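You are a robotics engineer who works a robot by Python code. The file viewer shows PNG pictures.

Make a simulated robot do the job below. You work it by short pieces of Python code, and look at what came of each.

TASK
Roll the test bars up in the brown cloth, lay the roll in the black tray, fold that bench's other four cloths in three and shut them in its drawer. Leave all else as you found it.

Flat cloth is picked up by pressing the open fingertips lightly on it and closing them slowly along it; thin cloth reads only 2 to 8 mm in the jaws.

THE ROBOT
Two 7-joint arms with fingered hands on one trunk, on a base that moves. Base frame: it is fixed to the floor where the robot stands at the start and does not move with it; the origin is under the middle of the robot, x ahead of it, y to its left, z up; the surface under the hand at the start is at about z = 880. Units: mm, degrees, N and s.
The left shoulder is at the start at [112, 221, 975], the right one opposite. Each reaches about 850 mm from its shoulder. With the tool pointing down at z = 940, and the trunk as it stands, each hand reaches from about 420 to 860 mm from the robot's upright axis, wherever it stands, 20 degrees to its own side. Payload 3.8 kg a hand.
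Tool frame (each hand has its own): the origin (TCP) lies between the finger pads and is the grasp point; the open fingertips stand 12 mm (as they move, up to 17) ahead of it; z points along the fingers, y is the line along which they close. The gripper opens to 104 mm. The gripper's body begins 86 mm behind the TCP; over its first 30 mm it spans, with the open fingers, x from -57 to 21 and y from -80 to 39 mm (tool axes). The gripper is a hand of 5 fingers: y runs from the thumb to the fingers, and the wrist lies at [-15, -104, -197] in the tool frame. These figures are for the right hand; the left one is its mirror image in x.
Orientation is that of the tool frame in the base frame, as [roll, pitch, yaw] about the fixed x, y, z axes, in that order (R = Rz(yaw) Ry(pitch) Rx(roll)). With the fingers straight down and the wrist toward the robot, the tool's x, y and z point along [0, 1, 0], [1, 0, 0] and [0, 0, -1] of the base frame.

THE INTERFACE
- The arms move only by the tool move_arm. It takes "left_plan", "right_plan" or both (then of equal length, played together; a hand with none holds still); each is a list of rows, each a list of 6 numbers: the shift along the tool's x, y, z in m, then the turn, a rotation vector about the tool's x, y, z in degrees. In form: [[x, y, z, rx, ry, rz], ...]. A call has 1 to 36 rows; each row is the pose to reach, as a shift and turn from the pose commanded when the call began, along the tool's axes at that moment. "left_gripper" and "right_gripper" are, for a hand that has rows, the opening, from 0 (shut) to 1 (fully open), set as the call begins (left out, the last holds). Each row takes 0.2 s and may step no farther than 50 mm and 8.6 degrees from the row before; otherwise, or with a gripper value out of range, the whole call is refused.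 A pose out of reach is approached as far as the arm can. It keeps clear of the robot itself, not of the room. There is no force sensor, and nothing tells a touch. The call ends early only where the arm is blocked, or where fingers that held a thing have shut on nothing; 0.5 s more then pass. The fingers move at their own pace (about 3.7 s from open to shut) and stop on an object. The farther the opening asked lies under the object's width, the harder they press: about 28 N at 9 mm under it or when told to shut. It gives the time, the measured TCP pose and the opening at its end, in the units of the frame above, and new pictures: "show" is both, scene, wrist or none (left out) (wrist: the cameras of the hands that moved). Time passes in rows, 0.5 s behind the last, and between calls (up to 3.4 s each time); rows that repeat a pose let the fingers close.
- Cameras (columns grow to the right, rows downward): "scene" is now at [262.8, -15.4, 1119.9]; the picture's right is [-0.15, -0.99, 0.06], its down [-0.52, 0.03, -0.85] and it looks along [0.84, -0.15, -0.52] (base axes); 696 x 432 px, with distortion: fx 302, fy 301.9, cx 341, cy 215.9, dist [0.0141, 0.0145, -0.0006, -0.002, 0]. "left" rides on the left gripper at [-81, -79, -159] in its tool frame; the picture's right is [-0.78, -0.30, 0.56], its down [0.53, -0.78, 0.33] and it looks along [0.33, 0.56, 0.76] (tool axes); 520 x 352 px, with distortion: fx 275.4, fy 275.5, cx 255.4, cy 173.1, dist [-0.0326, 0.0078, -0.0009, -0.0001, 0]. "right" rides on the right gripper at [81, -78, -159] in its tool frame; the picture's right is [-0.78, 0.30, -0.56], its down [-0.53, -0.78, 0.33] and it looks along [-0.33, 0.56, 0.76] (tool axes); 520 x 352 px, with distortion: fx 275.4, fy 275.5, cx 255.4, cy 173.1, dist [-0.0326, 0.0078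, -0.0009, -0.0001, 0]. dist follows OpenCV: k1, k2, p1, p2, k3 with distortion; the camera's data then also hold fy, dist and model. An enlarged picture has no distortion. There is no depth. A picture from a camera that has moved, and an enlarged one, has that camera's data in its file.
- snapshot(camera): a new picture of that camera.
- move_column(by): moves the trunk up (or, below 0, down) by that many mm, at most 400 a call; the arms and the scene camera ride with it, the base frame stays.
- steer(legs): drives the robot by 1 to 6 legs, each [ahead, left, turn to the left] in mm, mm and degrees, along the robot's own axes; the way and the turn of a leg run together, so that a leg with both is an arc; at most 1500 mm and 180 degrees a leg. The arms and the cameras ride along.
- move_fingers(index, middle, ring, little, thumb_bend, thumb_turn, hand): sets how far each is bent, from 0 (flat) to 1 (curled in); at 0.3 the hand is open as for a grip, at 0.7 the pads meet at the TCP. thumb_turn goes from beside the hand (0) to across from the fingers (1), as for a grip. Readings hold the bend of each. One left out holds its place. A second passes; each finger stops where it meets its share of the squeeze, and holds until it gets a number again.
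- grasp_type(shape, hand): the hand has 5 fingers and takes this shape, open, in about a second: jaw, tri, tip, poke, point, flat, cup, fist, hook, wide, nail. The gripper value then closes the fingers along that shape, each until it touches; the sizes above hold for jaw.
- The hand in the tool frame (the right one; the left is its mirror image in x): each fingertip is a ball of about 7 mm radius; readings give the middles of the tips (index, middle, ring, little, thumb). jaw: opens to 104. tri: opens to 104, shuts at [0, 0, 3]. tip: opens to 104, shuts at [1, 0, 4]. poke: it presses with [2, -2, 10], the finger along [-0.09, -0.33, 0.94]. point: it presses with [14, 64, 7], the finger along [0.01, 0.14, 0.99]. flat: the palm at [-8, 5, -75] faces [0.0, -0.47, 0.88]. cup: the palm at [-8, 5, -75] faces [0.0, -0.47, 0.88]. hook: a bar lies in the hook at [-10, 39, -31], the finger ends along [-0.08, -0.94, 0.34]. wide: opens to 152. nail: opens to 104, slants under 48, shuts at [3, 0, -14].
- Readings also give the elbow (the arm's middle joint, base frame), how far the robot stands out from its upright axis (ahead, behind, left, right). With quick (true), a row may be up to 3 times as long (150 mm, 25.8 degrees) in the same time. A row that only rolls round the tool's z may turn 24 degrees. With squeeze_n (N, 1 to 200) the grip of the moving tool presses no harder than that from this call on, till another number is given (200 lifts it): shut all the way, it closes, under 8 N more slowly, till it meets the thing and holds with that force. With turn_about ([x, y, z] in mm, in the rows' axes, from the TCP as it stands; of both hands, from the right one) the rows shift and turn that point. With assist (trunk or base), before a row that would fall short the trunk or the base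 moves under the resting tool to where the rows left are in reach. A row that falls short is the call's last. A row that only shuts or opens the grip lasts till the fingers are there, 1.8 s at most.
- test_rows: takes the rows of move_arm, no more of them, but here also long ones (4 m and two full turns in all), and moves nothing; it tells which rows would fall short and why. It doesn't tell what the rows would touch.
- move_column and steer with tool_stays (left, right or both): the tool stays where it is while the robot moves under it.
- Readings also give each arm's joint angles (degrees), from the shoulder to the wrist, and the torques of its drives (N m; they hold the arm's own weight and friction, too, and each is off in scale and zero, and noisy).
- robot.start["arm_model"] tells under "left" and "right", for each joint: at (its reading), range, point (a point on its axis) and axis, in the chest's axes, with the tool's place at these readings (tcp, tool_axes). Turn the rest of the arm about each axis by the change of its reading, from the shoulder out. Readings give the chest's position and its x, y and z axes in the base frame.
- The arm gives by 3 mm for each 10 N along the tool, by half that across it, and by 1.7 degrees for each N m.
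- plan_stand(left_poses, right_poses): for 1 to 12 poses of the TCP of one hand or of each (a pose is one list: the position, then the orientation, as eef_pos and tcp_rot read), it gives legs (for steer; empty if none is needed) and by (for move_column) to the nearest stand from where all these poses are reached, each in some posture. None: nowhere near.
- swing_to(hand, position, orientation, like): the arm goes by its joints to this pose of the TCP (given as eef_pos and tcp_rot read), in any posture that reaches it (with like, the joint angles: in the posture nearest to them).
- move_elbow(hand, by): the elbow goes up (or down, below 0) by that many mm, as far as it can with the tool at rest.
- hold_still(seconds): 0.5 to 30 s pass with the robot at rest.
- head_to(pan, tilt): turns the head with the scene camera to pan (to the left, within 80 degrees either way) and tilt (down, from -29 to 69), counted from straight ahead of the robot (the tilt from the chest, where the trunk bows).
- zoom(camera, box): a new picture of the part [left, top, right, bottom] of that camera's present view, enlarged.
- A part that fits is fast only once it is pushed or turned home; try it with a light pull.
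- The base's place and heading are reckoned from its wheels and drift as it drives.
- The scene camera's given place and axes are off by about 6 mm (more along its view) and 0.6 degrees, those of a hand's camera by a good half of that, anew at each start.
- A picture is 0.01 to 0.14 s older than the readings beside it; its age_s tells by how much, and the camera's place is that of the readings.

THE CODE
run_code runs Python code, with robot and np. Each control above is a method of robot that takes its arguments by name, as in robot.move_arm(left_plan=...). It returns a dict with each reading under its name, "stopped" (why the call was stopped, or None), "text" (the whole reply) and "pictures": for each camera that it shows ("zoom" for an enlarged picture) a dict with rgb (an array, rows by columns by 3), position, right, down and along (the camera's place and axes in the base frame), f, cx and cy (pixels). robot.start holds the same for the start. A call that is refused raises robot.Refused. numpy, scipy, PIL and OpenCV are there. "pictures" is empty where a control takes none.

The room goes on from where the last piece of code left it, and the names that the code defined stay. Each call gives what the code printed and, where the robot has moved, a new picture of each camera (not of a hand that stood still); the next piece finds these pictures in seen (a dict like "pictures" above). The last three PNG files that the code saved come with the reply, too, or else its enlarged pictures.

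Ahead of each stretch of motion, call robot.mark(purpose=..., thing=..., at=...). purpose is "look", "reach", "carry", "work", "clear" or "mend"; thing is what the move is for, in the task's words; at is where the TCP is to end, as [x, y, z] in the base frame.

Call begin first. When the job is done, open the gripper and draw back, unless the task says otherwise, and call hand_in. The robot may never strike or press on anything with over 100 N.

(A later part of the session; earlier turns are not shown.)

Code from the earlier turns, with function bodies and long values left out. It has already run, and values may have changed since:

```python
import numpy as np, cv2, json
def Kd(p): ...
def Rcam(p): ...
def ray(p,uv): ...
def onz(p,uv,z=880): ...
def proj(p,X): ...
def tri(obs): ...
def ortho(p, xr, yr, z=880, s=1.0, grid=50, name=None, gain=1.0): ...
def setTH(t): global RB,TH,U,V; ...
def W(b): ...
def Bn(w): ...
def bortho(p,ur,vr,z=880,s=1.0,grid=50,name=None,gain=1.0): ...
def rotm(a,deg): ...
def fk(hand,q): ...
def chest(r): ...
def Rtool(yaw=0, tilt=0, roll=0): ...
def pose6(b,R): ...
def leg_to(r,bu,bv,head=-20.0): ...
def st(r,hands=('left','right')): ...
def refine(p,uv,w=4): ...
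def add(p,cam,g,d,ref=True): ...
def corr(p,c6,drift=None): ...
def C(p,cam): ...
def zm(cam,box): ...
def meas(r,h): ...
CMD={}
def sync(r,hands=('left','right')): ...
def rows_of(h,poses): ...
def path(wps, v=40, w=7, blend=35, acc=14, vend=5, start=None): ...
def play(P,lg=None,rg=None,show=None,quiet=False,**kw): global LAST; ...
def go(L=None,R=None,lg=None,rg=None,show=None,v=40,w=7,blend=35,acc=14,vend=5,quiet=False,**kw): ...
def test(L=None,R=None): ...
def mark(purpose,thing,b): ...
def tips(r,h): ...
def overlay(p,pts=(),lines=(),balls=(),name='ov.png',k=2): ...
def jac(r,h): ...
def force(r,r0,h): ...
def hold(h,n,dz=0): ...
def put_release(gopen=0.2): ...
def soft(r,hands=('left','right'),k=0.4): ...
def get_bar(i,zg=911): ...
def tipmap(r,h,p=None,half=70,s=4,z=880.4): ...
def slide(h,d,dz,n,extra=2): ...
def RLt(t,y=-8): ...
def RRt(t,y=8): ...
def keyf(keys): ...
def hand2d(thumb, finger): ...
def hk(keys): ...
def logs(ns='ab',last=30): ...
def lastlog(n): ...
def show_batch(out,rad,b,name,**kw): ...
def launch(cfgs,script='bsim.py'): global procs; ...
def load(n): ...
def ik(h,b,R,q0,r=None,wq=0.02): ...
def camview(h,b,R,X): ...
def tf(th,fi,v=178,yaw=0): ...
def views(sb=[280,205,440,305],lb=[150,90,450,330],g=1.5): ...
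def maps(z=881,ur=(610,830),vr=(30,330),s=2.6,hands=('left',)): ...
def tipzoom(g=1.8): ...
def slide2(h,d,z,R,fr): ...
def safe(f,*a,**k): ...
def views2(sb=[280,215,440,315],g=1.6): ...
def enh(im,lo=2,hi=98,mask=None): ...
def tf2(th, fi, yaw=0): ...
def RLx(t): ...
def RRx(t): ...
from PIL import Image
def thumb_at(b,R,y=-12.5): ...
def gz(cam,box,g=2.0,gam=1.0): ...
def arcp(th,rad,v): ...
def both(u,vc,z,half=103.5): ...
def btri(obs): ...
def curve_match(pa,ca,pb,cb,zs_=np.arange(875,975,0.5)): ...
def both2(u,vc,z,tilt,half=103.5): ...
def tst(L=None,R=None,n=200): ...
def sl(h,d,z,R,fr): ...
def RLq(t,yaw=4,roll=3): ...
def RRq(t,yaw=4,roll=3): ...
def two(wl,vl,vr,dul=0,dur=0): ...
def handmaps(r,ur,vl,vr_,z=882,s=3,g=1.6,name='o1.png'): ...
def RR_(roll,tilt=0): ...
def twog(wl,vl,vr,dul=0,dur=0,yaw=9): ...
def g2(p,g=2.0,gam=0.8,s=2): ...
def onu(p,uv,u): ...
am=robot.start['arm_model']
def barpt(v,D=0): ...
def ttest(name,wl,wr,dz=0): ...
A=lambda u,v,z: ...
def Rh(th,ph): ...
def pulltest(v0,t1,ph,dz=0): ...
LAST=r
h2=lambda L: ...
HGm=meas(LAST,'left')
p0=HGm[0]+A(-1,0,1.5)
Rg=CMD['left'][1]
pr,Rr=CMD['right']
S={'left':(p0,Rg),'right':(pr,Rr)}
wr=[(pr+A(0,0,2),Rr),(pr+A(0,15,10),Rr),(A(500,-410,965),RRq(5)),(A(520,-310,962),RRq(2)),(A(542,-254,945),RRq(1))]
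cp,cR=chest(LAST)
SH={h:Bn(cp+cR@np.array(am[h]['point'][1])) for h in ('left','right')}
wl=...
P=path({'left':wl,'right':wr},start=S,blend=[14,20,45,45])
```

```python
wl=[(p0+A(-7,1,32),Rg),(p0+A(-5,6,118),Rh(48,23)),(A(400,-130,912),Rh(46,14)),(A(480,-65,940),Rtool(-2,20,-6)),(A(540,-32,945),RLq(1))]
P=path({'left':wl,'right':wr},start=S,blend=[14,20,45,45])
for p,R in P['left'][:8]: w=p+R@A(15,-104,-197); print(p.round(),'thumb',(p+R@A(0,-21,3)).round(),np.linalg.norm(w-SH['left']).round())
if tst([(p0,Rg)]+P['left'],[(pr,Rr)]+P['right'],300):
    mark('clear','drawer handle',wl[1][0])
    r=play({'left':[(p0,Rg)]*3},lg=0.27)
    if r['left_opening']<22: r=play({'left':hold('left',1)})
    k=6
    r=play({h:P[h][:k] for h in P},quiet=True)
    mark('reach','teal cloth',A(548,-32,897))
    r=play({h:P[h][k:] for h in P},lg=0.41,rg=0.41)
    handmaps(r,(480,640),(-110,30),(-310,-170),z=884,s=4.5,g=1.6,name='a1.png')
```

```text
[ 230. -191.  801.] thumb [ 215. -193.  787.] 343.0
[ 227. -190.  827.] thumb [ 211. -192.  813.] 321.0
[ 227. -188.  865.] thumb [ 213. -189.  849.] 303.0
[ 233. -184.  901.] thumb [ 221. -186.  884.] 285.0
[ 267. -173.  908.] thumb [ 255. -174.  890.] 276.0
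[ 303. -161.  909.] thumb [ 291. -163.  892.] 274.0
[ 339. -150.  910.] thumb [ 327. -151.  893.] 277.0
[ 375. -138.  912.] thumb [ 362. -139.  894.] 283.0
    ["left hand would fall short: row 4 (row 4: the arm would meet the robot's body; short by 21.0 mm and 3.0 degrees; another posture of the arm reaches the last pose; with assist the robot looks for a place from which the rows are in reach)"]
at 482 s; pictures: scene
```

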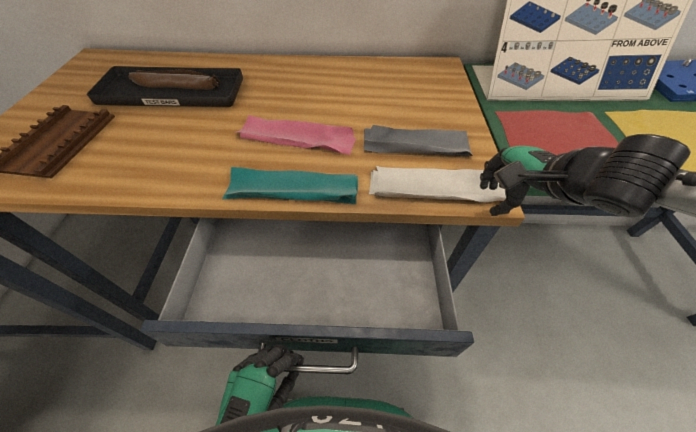

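```python
good=None
for dv,du in [(40,0),(60,3),(25,3),(80,3)]:
    wl=[(p0+A(-6,2,32),Rg),(p0+A(du,dv,116),Rh(47,23)),(A(400,-110,912),Rh(46,14)),(A(480,-60,940),Rtool(-2,20,-6)),(A(540,-32,945),RLq(1))]
    P=path({'left':wl,'right':wr},start=S,blend=[14,20,45,45])
    if tst([(p0,Rg)]+P['left'],[(pr,Rr)]+P['right'],200): good=P; break
if good:
    for p,R in P['left'][:8]: w=p+R@A(15,-104,-197); print(p.round(),'thumb',(p+R@A(0,-21,3)).round(),np.linalg.norm(w-SH['left']).round())
    mark('clear','drawer handle',wl[1][0])
    r=play({'left':[(p0,Rg)]*3},lg=0.27)
    if r['left_opening']<22: r=play({'left':hold('left',1)})
    k=6
    r=play({h:P[h][:k] for h in P},quiet=True)
    mark('reach','teal cloth',A(548,-32,897))
    r=play({h:P[h][k:] for h in P},lg=0.41,rg=0.41)
    handmaps(r,(480,640),(-110,30),(-310,-170),z=884,s=4.5,g=1.6,name='a1.png')
```

```text
['every row is in reach']
[ 231. -191.  801.] thumb [ 215. -192.  787.] 343.0
[ 228. -186.  827.] thumb [ 213. -188.  812.] 321.0
[ 230. -171.  861.] thumb [ 216. -173.  845.] 301.0
[ 234. -155.  895.] thumb [ 221. -157.  878.] 282.0
[ 266. -143.  906.] thumb [ 253. -145.  889.] 273.0
[ 302. -134.  908.] thumb [ 290. -136.  890.] 272.0
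[ 339. -125.  909.] thumb [ 326. -127.  892.] 275.0
[ 375. -116.  911.] thumb [ 362. -117.  894.] 282.0
left t 483.5 at [ 233.9 -191.7  786.7] err [ 0.7 -0.3 -1.7] rot err [0.3 0.1 0.1] open 27.6 q [-39, 46, -44, 121, -103, -44, 134]
left t 488.4 at [539.7 -31.5 944.5] err [-0.3  0.5 -0.5] rot err [ 0.3 -0.1  0.2] open 40.9 q [35, 57, -35, 113, 44, -68, 38]
right t 488.4 at [ 542.8 -255.2  944. ] err [ 0.8 -1.2 -1. ] rot err [ 0.  -0.3 -0.3] open 42.8 q [63, 23, -70, 101, 29, -83, 67]
at 488 s; pictures: scene, right, left, a1.png
```

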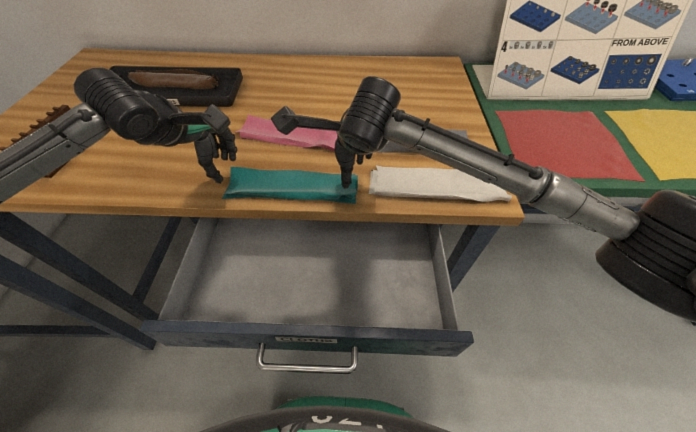

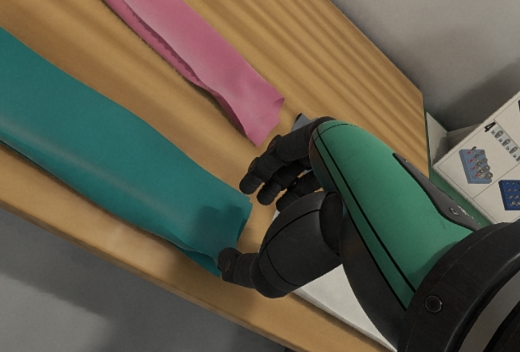

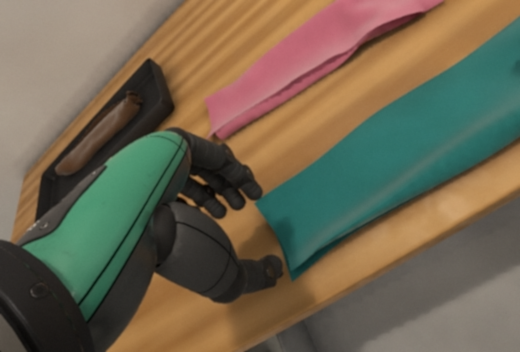

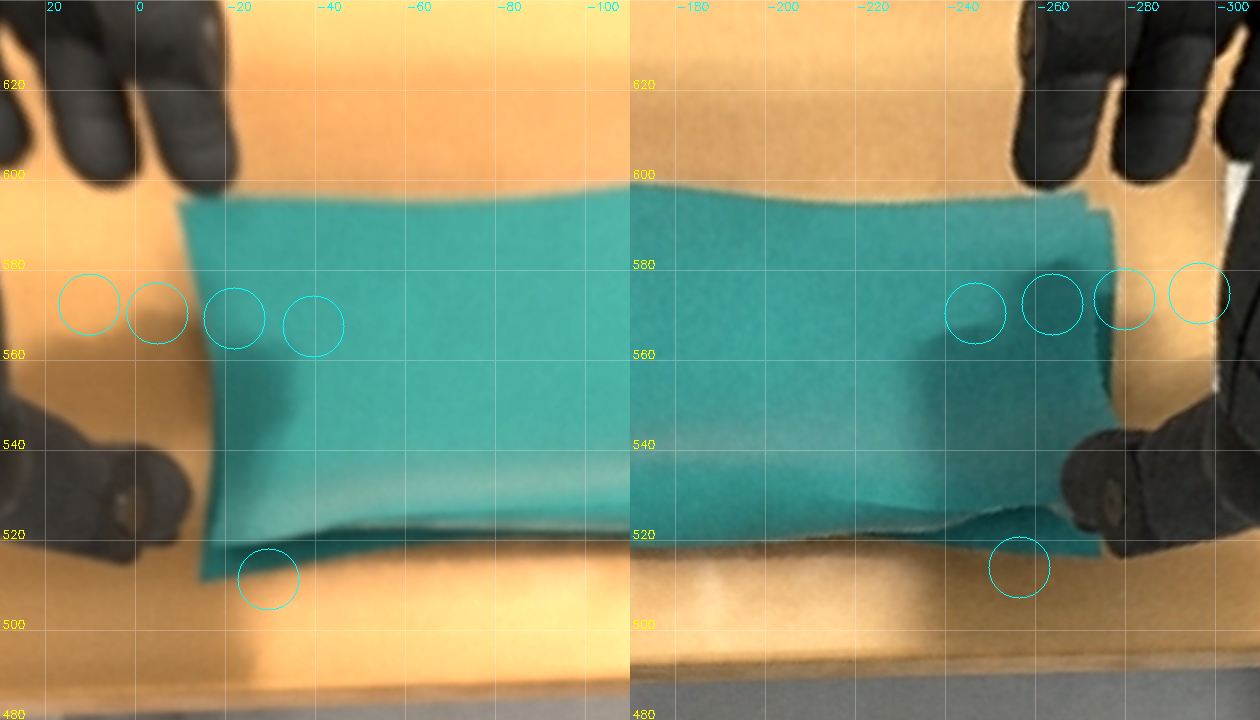

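```python
r0=LAST
P=path({'left':[(A(554,-37,918),RLq(1)),(A(554,-37,897),RLq(1))],'right':[(A(556,-250.5,918),RRq(1)),(A(556,-250.5,897),RRq(1))]},v=16,acc=8,vend=3,blend=10)
if tst(P['left'],P['right']):
    r=play(P)
    for h in ('left','right'): print(force(r,r0,h),np.array(r[h+'_fingertips'])[[0,1,4]].tolist())
    tipzoom(2.0)
```

```text
['every row is in reach']
left t 489.8 at [554.4 -36.4 896. ] err [ 0.4  0.6 -1. ] rot err [ 0.3 -0.1  0.3] open 40.9 q [33, 53, -38, 107, 39, -63, 37]
right t 489.8 at [ 557.  -251.2  896.1] err [ 1.  -0.7 -0.9] rot err [ 0.  -0.2 -0.3] open 42.8 q [60, 21, -72, 94, 25, -76, 66]
[-0.3  0.5  0.2] [[-6.1, 28.2, 4.0], [11.6, 29.2, 3.3], [0.2, -28.7, 3.3]]
[ 1.5  0.6 -0.7] [[6.4, 28.0, 4.2], [-10.8, 28.7, 3.8], [0.3, -29.1, 3.2]]
at 490 s; pictures: scene, right, left, o1.png
```

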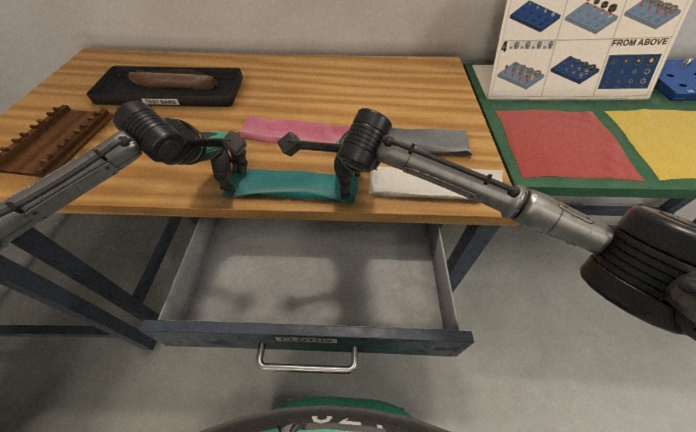

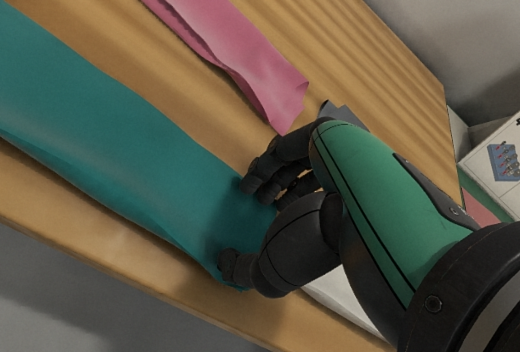

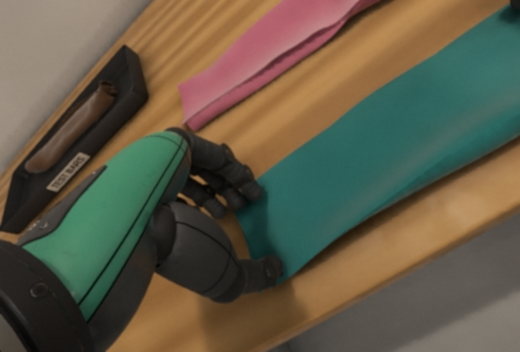

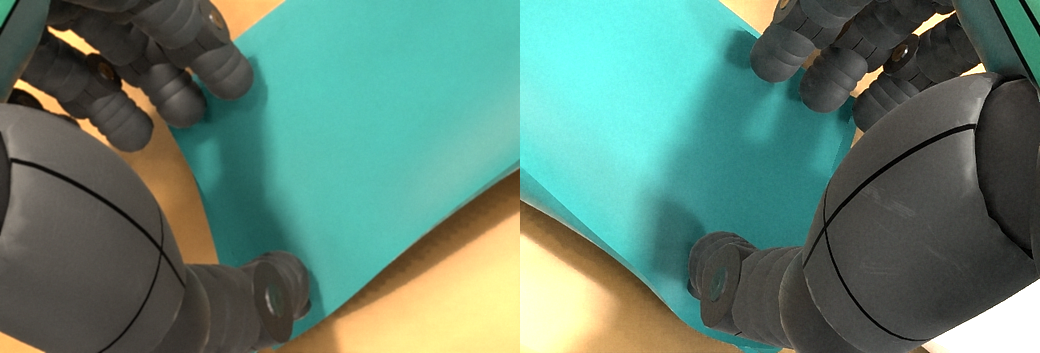

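```python
r=play({h:hold(h,1,-4) for h in ('left','right')})
for h in ('left','right'): print(force(r,r0,h),np.array(r[h+'_fingertips'])[[0,1,4]].tolist())
tipzoom(2.0)
```

```text
left t 490.5 at [554.4 -36.6 894.9] err [0.4 0.4 1.9] rot err [ 0.3 -0.2  0.3] open 41.2 q [33, 52, -38, 106, 39, -63, 37]
right t 490.5 at [ 556.3 -251.9  894.5] err [ 0.3 -1.4  1.5] rot err [ 0.  -0.3 -0.3] open 43.4 q [60, 21, -72, 94, 25, -76, 67]
[0.9 1.1 3.2] [[-6.1, 28.2, 4.0], [11.6, 29.2, 3.3], [0.2, -28.7, 3.3]]
[ 0.5 -0.   4.8] [[6.4, 28.0, 4.2], [-10.8, 28.7, 3.8], [0.3, -29.1, 3.2]]
at 490 s; pictures: scene, o1.png
```

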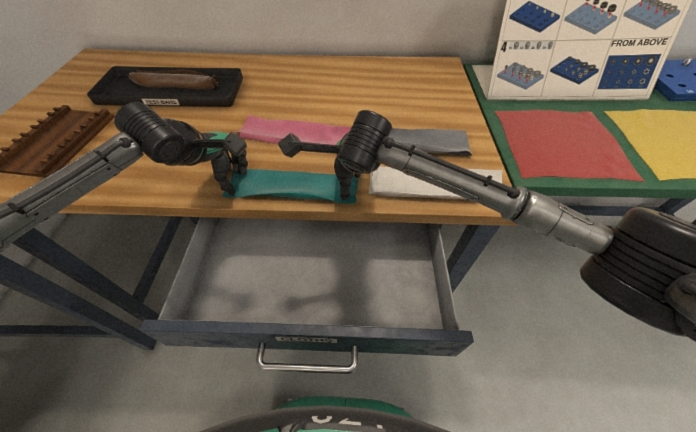

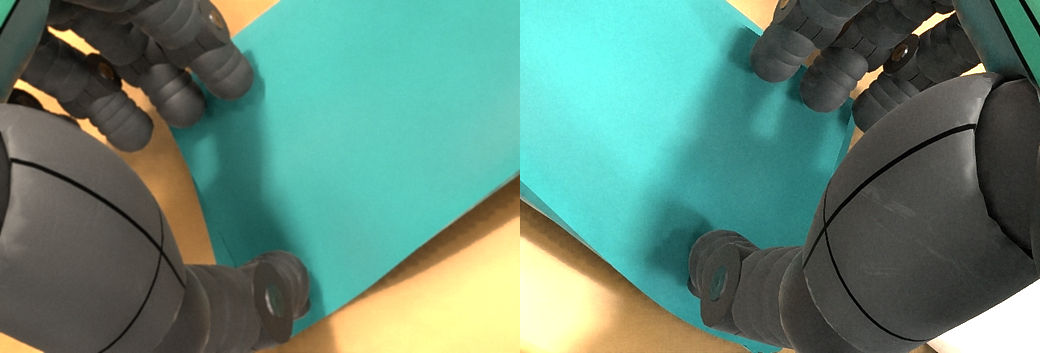

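```python
mark('reach','teal cloth',A(535,-37,893))
fr=[.28,.42,.56,.7,.85,1,1]
r=play({'left':sl('left',-19,893,RLq(1),fr),'right':sl('right',-19,893,RRq(1),fr)},lg=0,rg=0,squeeze_n=12)
for h in ('left','right'): print(np.array(r[h+'_fingertips']).tolist())
tipzoom(2.0)
a,im=gz('scene',[200,140,380,230],1.5,0.9); Image.fromarray(im).save('a2.png')
```

```text
left t 492.4 at [535.6 -37.5 896.5] err [ 0.6 -0.5  3.5] rot err [ 0.3 -0.5  0.2] open 0.0 q [30, 56, -37, 111, 38, -63, 39]
right t 492.4 at [ 537.4 -251.1  895.4] err [ 0.4 -0.6  2.4] rot err [ 0.1 -0.1 -0.2] open 5.0 q [59, 22, -74, 98, 25, -78, 69]
[[-7.1, 4.4, 4.9], [10.8, 4.7, 5.8], [28.6, 1.0, 1.5], [41.8, 4.6, -11.5], [-0.3, -10.1, 5.5]]
[[5.6, 8.1, 5.0], [-11.3, 10.1, 4.2], [-27.6, 2.1, 1.3], [-42.4, 2.4, -12.4], [1.5, -14.5, 2.6]]
at 493 s; pictures: scene, right, left, o1.png, a2.png
```

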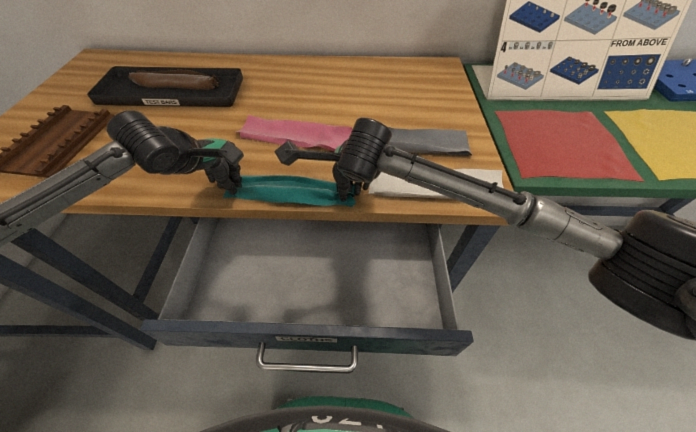

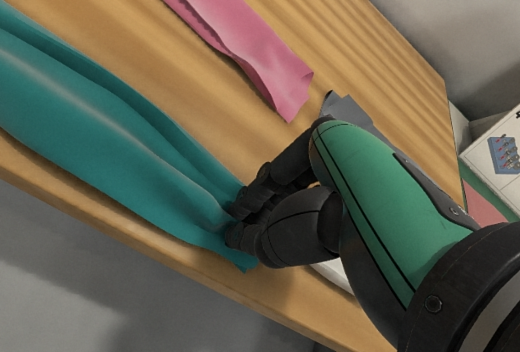

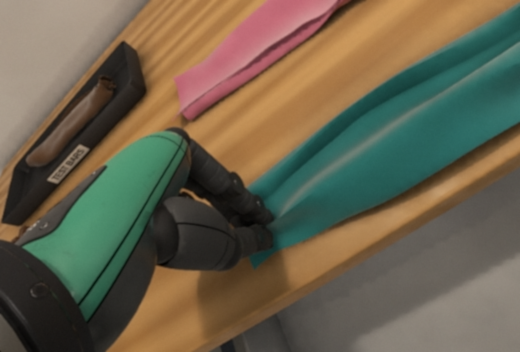

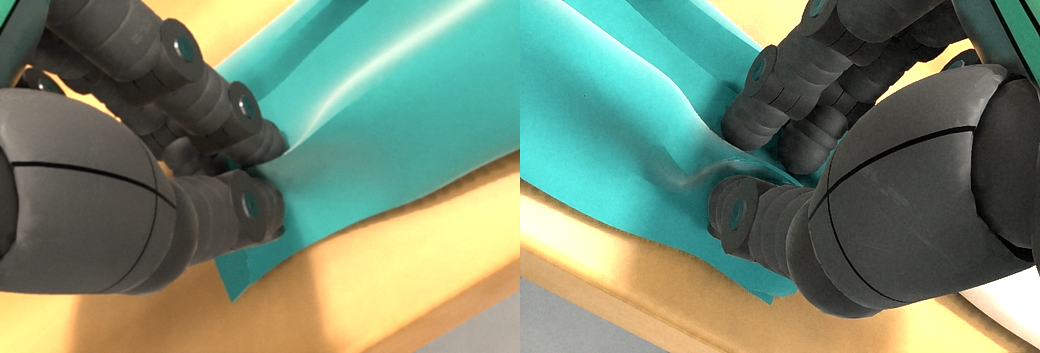

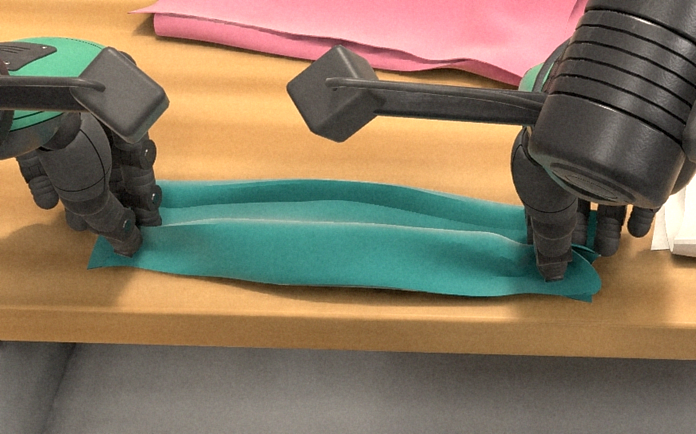

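```python
mark('carry','teal cloth',A(432,-93,778))
r=safe(play,{'left':[(A(535,-38,z),RLq(1)) for z in (900,911,924)],'right':[(A(537,-250,z),RRq(1)) for z in (900,911,924)]})
for h in ('left','right'): print(np.array(r[h+'_fingertips']).tolist())
a=zm('left',[190,120,420,330]); b=zm('right',[100,120,330,330]); Image.fromarray(np.clip(np.hstack([a['rgb'],b['rgb']])*1.8,0,255).astype(np.uint8)).save('a1.png')
a,im=gz('scene',[200,130,380,230],1.5,0.9); Image.fromarray(cv2.resize(im,None,fx=1.6,fy=1.6,interpolation=cv2.INTER_CUBIC)).save('a2.png')
```

```text
left t 494.5 at [534.9 -37.9 923.7] err [-0.1  0.1 -0.3] rot err [ 0.3 -0.   0.1] open 0.0 q [33, 57, -37, 113, 42, -66, 39]
right t 494.5 at [ 537.6 -251.5  923.5] err [ 0.6 -1.5 -0.5] rot err [-0.   0.1 -0.3] open 0.0 q [61, 22, -71, 100, 27, -81, 68]
[[-5.9, 4.0, 5.0], [10.4, 2.8, 3.7], [27.2, 0.1, -0.3], [42.4, 1.8, -12.1], [0.7, -6.3, 4.2]]
[[4.9, 1.7, 4.0], [-11.7, 5.9, 3.7], [-28.1, -1.6, -0.5], [-42.7, 0.7, -11.7], [0.1, -12.4, 4.5]]
at 494 s; pictures: scene, right, left, a1.png, a2.png
```

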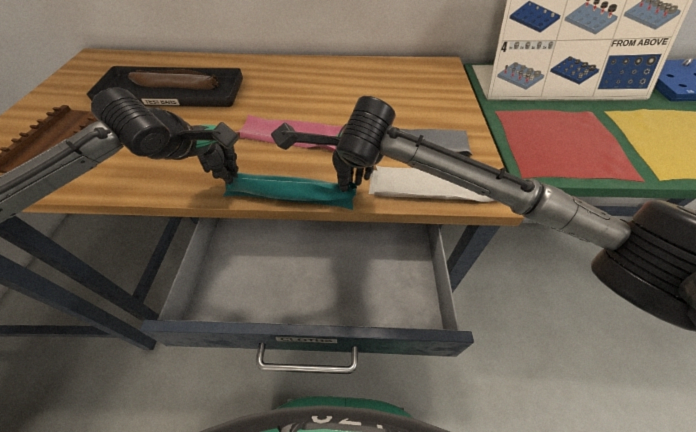

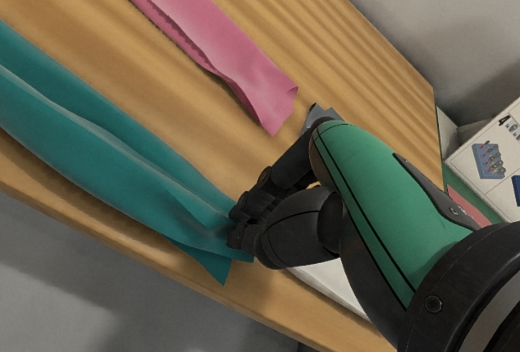

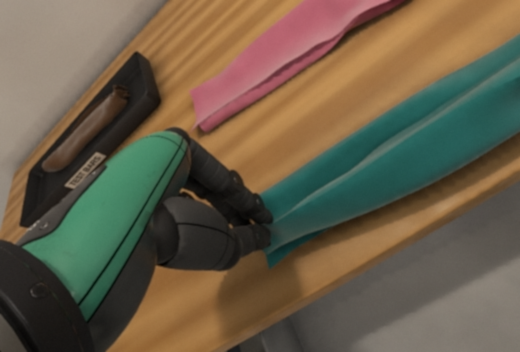

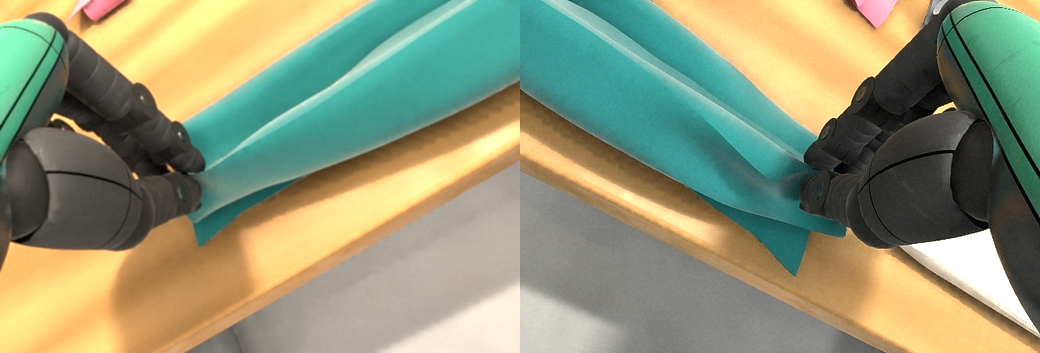

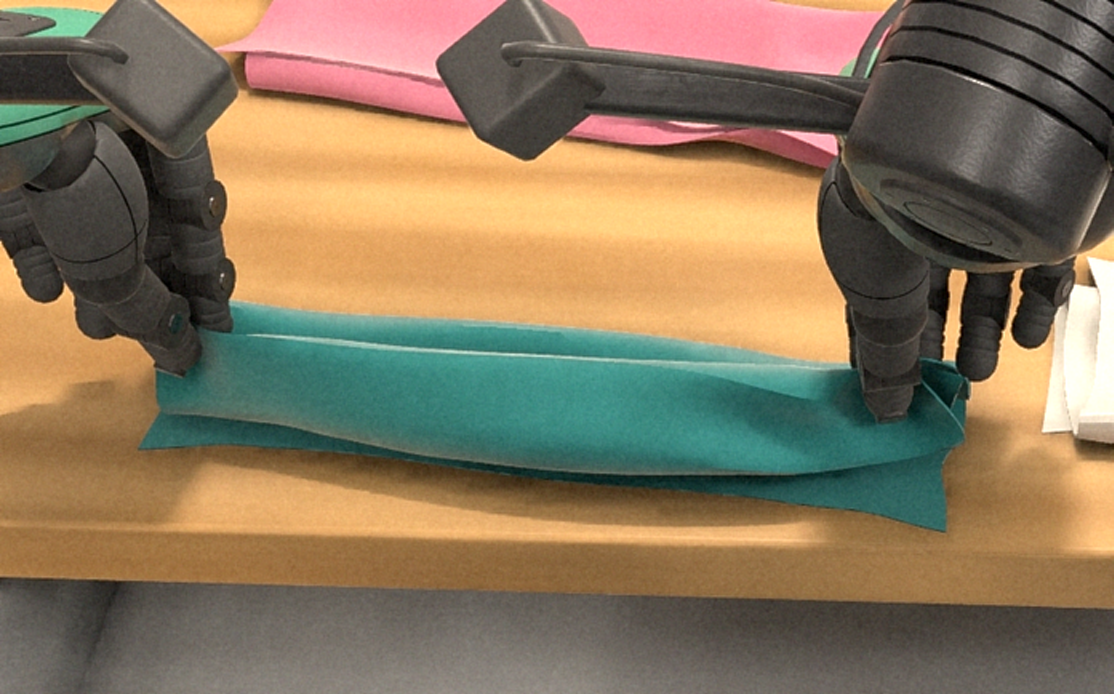

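```python
zs=a; za=zm('left',[190,120,420,330]); zb=zm('right',[100,120,330,330])
print('A left corner',btri([(zs,np.array((140,448))/1.6),(za,(200,246))]))
print('A right corner',btri([(zs,np.array((946,528))/1.6),(zb,(277,276))]))
print('fold right end',btri([(zs,np.array((964,440))/1.6),(zb,(326,236))]))
print('fold left end',btri([(zs,np.array((160,412))/1.6),(za,(196,221))]))
a2,im=gz('scene',[320,165,375,220],2.0,0.8); 
b2,im2=gz('right',[170,190,290,300],2.5,0.8)
Image.fromarray(cv2.resize(im,None,fx=1.6,fy=1.6,interpolation=cv2.INTER_CUBIC)).save('a1.png'); Image.fromarray(cv2.resize(im2,None,fx=2,fy=2,interpolation=cv2.INTER_CUBIC)).save('a2.png')
```

```text
A left corner (array([518.2, -10.9, 880. ]), ([3.2, 3.2],))
A right corner (array([ 502.9, -271.2,  880. ]), ([0.6, 0.6],))
fold right end (array([ 522. , -276. ,  901.8]), ([1.6, 1.6],))
fold left end (array([526.5, -17.8, 889. ]), ([3.2, 3.2],))
at 494 s; pictures: a1.png, a2.png
```

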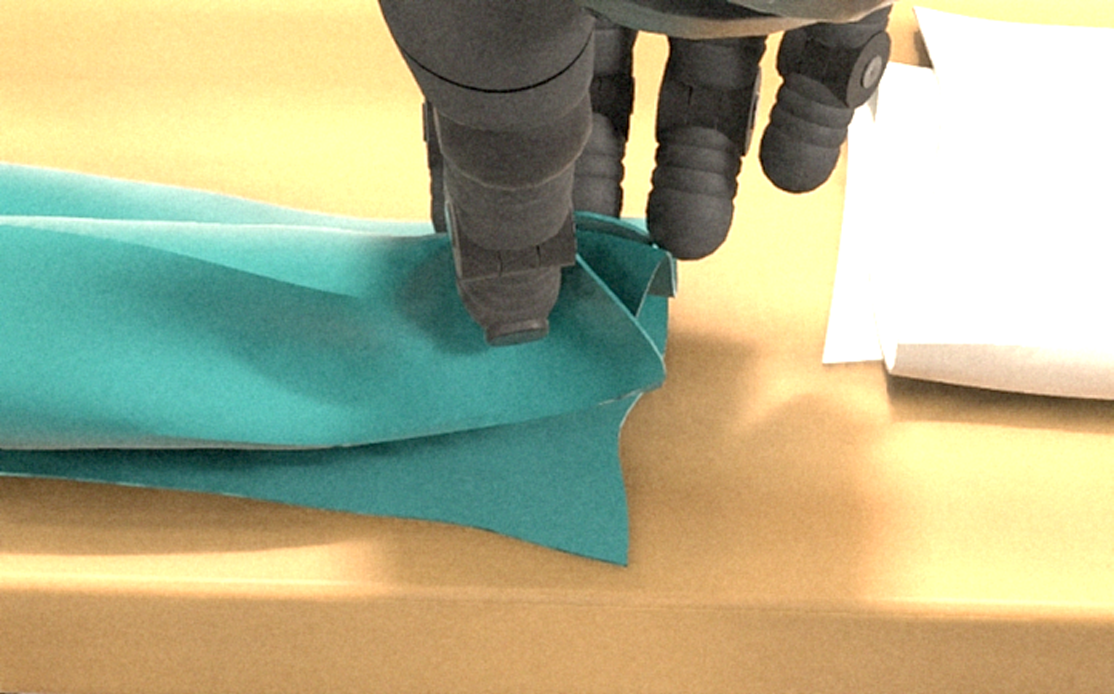

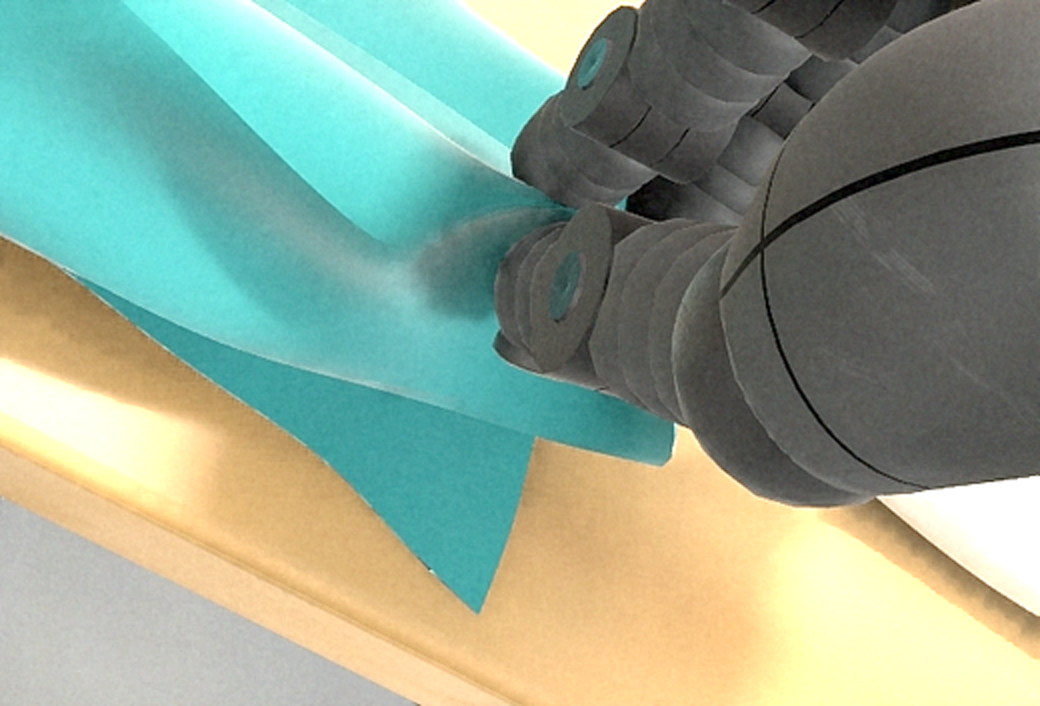

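```python
mark('mend','teal cloth',A(552,-37,896))
r=play({'left':[(A(535,-38,z),RLq(1)) for z in (912,902,896.5)],'right':[(A(537,-250,z),RRq(1)) for z in (912,902,896.5)]},quiet=True)
fo=[.25,.42,.58,.72,.86,1,1]
r=play({'left':sl('left',17,896,RLq(1),fo),'right':sl('right',10,896,RRq(1),fo)},lg=0.41,rg=0.41)
tipzoom(2.0)
a,im=gz('scene',[200,130,380,230],1.5,0.9); Image.fromarray(cv2.resize(im,None,fx=1.6,fy=1.6,interpolation=cv2.INTER_CUBIC)).save('a2.png')
handmaps(r,(480,640),(-150,10),(-300,-140),z=884,s=4.2,g=1.6,name='a1.png')
```

```text
left t 497.4 at [551.6 -37.7 895.1] err [-0.4  0.3 -0.9] rot err [ 0.3 -0.   0.1] open 42.5 q [33, 53, -39, 107, 39, -63, 37]
right t 497.4 at [ 547.5 -250.9  895.8] err [ 0.5 -0.9 -0.2] rot err [-0.   0.  -0.3] open 40.6 q [59, 22, -72, 96, 25, -77, 67]
at 497 s; pictures: scene, right, left, o1.png, a2.png, a1.png
```

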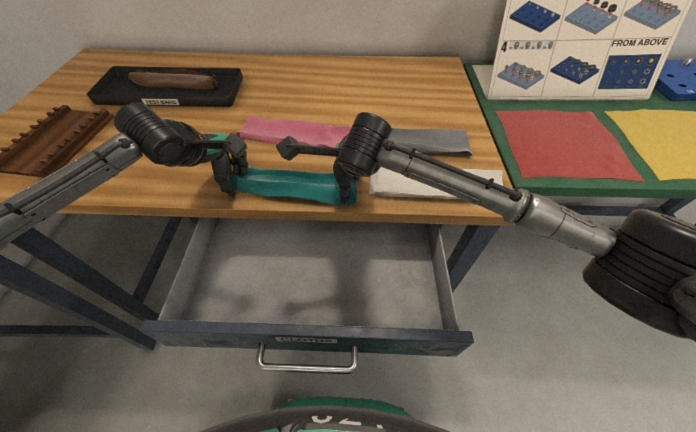

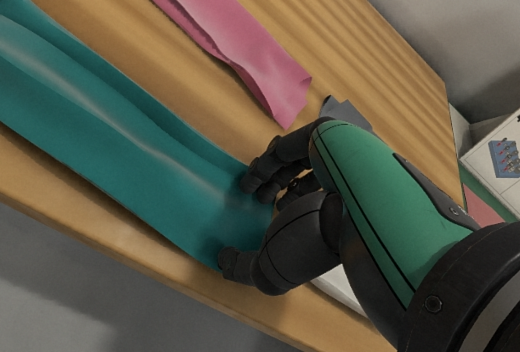

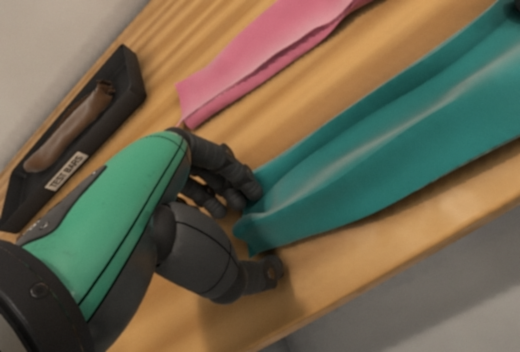

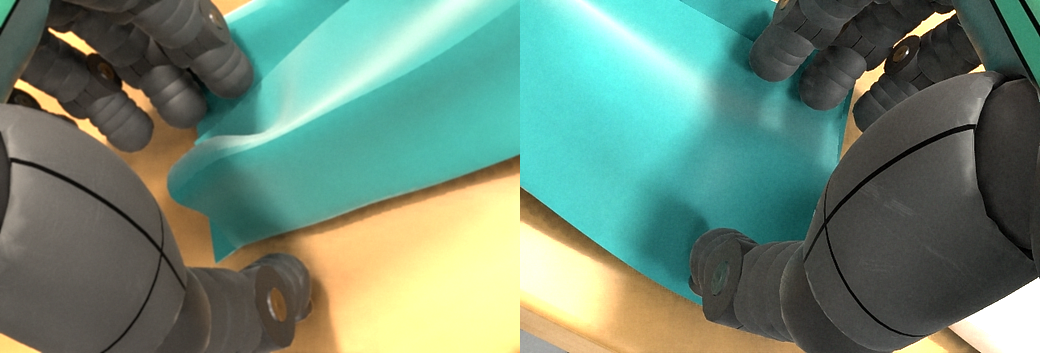

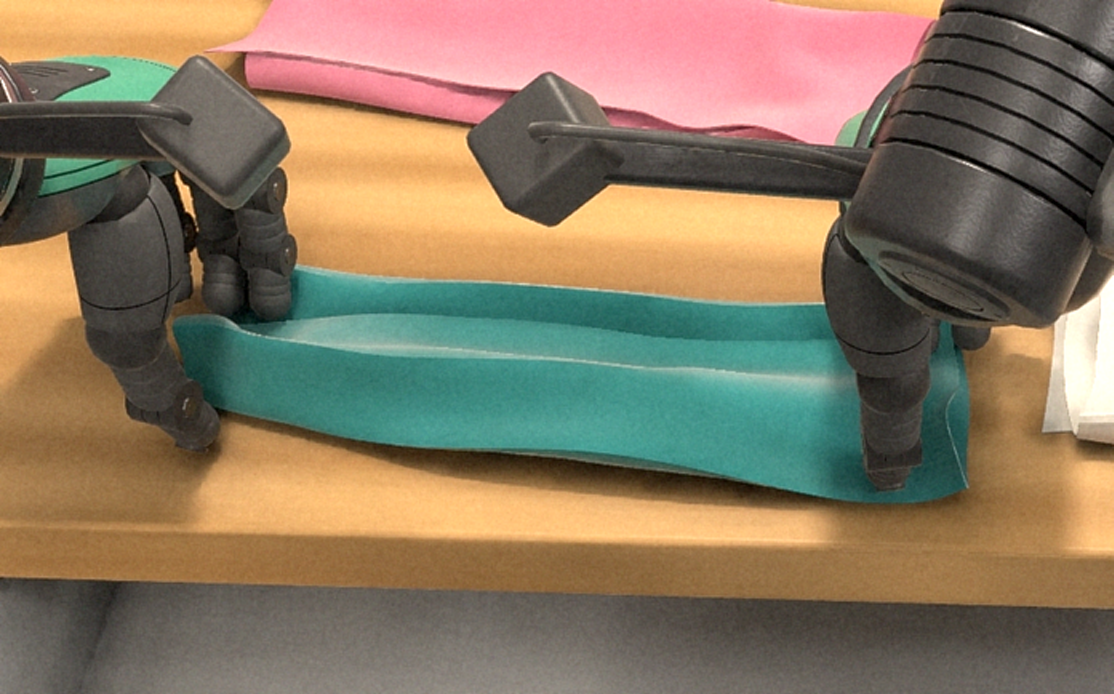

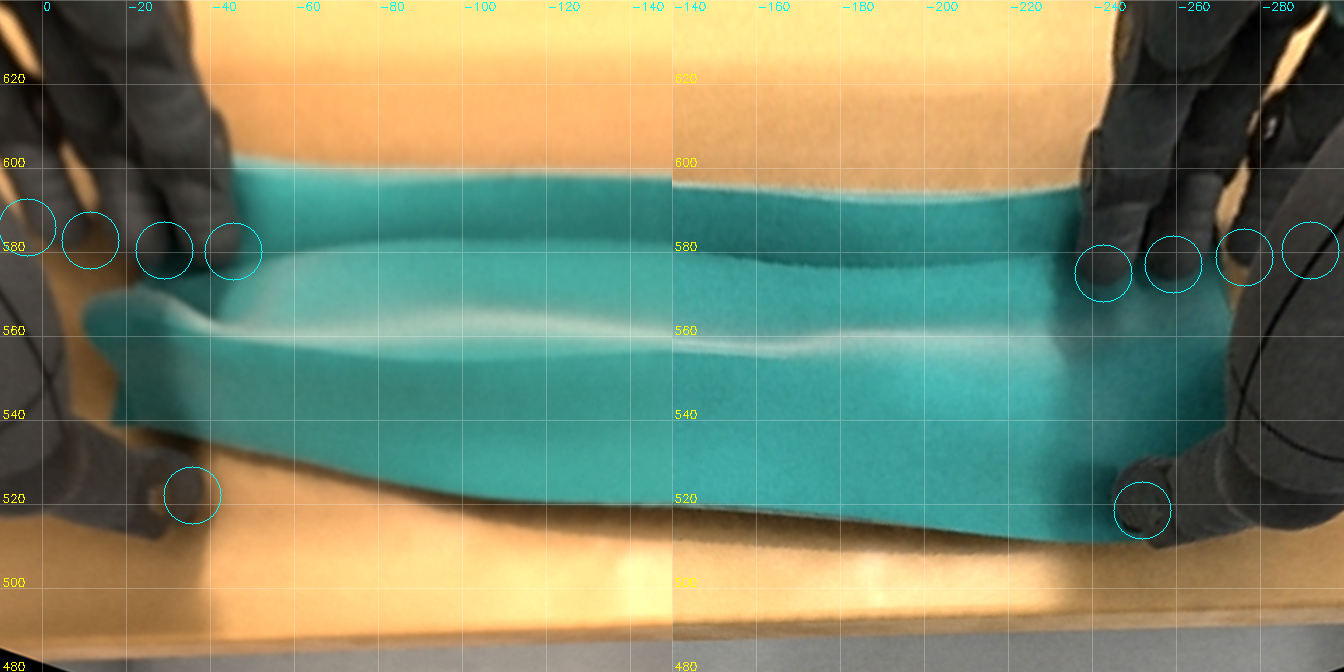

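```python
zs,im=gz('scene',[205,160,275,205],1.8,0.85); za,im2=gz('left',[210,175,350,280],1.9,0.85)
Image.fromarray(cv2.resize(im,None,fx=1.5,fy=1.5,interpolation=cv2.INTER_CUBIC)).save('a1.png'); Image.fromarray(cv2.resize(im2,None,fx=2,fy=2,interpolation=cv2.INTER_CUBIC)).save('a2.png')
```

```text
at 497 s; pictures: a1.png, a2.png
```

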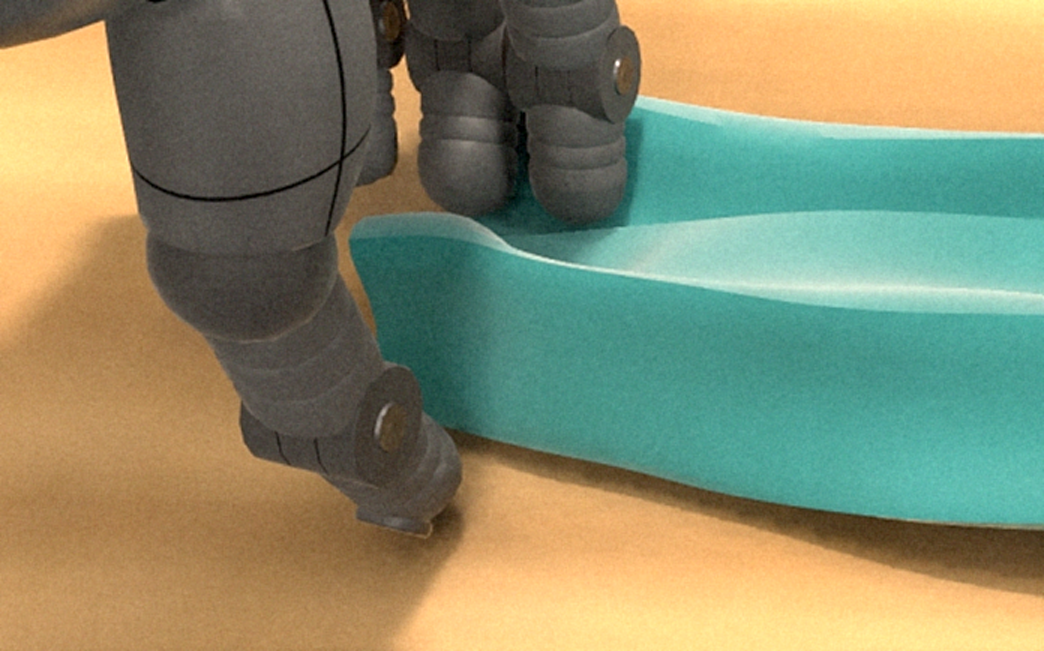

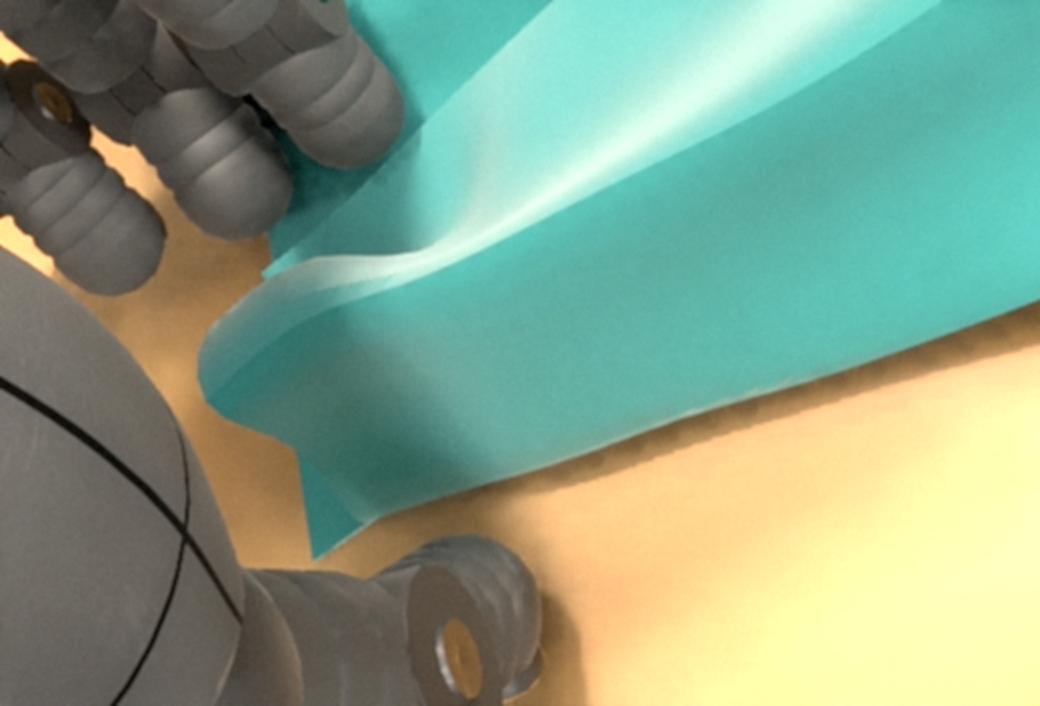

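```python
def ue(v): return 486.7-0.027*(v+37)
def Fpose(h,u,v,z,tilt,yf=23.5,yaw=7):
    R=RLq(tilt,yaw) if h=='left' else RRq(tilt,yaw)
    return (A(u,v,z)-R@A(2.5 if h=='left' else -2.5,yf,3.8),R)
def Fmeas(r,h): t=tips(r,h); return (t[0]+t[1])/2,t[4]
def edge_rows(h,u0,v,z,ub=2.0,TE=48,n=8):
    # tilt about the fingertips over the last stretch to the bench edge
    u1=ue(v)+ub; s=(1-np.cos(np.pi*np.arange(1,n+1)/n))/2*0.35+0.65*np.arange(1,n+1)/n
    return [Fpose(h,u0+(u1-u0)*min(1,f*1.15),v,z,1+(TE-1)*f) for f in s]
VL,VR=-48,-252
mark('reach','teal cloth',Fpose('left',563,VL,889,1)[0])
wl=[(CMD['left'][0]+A(0,0,26),RLq(1,5)),Fpose('left',557,VL,916,1),Fpose('left',563,VL,888.7,1)]
wr=[(CMD['right'][0]+A(0,0,20),RRq(1,5)),Fpose('right',543,VR,910,1),Fpose('right',543,VR,888.7,1)]
P=path({'left':wl,'right':wr},v=14,acc=7,vend=3,blend=10)
if tst(P['left'],P['right']):
    r0=LAST
    r=play({h:P[h][:2] for h in P},quiet=True) if False else None
    r=play(P,lg=0.31,rg=0.31)
    for h in ('left','right'): print(Fmeas(r,h))
    a,im=gz('scene',[200,130,380,230],1.5,0.9); Image.fromarray(cv2.resize(im,None,fx=1.6,fy=1.6,interpolation=cv2.INTER_CUBIC)).save('a2.png')
    handmaps(r,(470,630),(-150,10),(-300,-140),z=884,s=4.2,g=1.6,name='a1.png')
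```

```text
['every row is in reach']
left t 499.3 at [539.6 -47.8 894.2] err [ 0.3 -0.4  2. ] rot err [ 0.3 -0.5  0.2] open 32.9 q [32, 54, -39, 110, 40, -62, 36]
right t 499.3 at [ 519.9 -253.7  894.5] err [ 0.6 -1.1  2.3] rot err [ 0.1 -0.5 -0.3] open 31.3 q [58, 25, -74, 102, 24, -77, 68]
(array([562.01220576, -48.12987816, 890.97219804]), array([516.30023301, -44.6042152 , 890.75948309]))
(array([ 543.12505939, -253.22403367,  890.78021482]), array([ 496.07886241, -256.59238494,  890.95926608]))
at 499 s; pictures: scene, right, left, a2.png, a1.png
```

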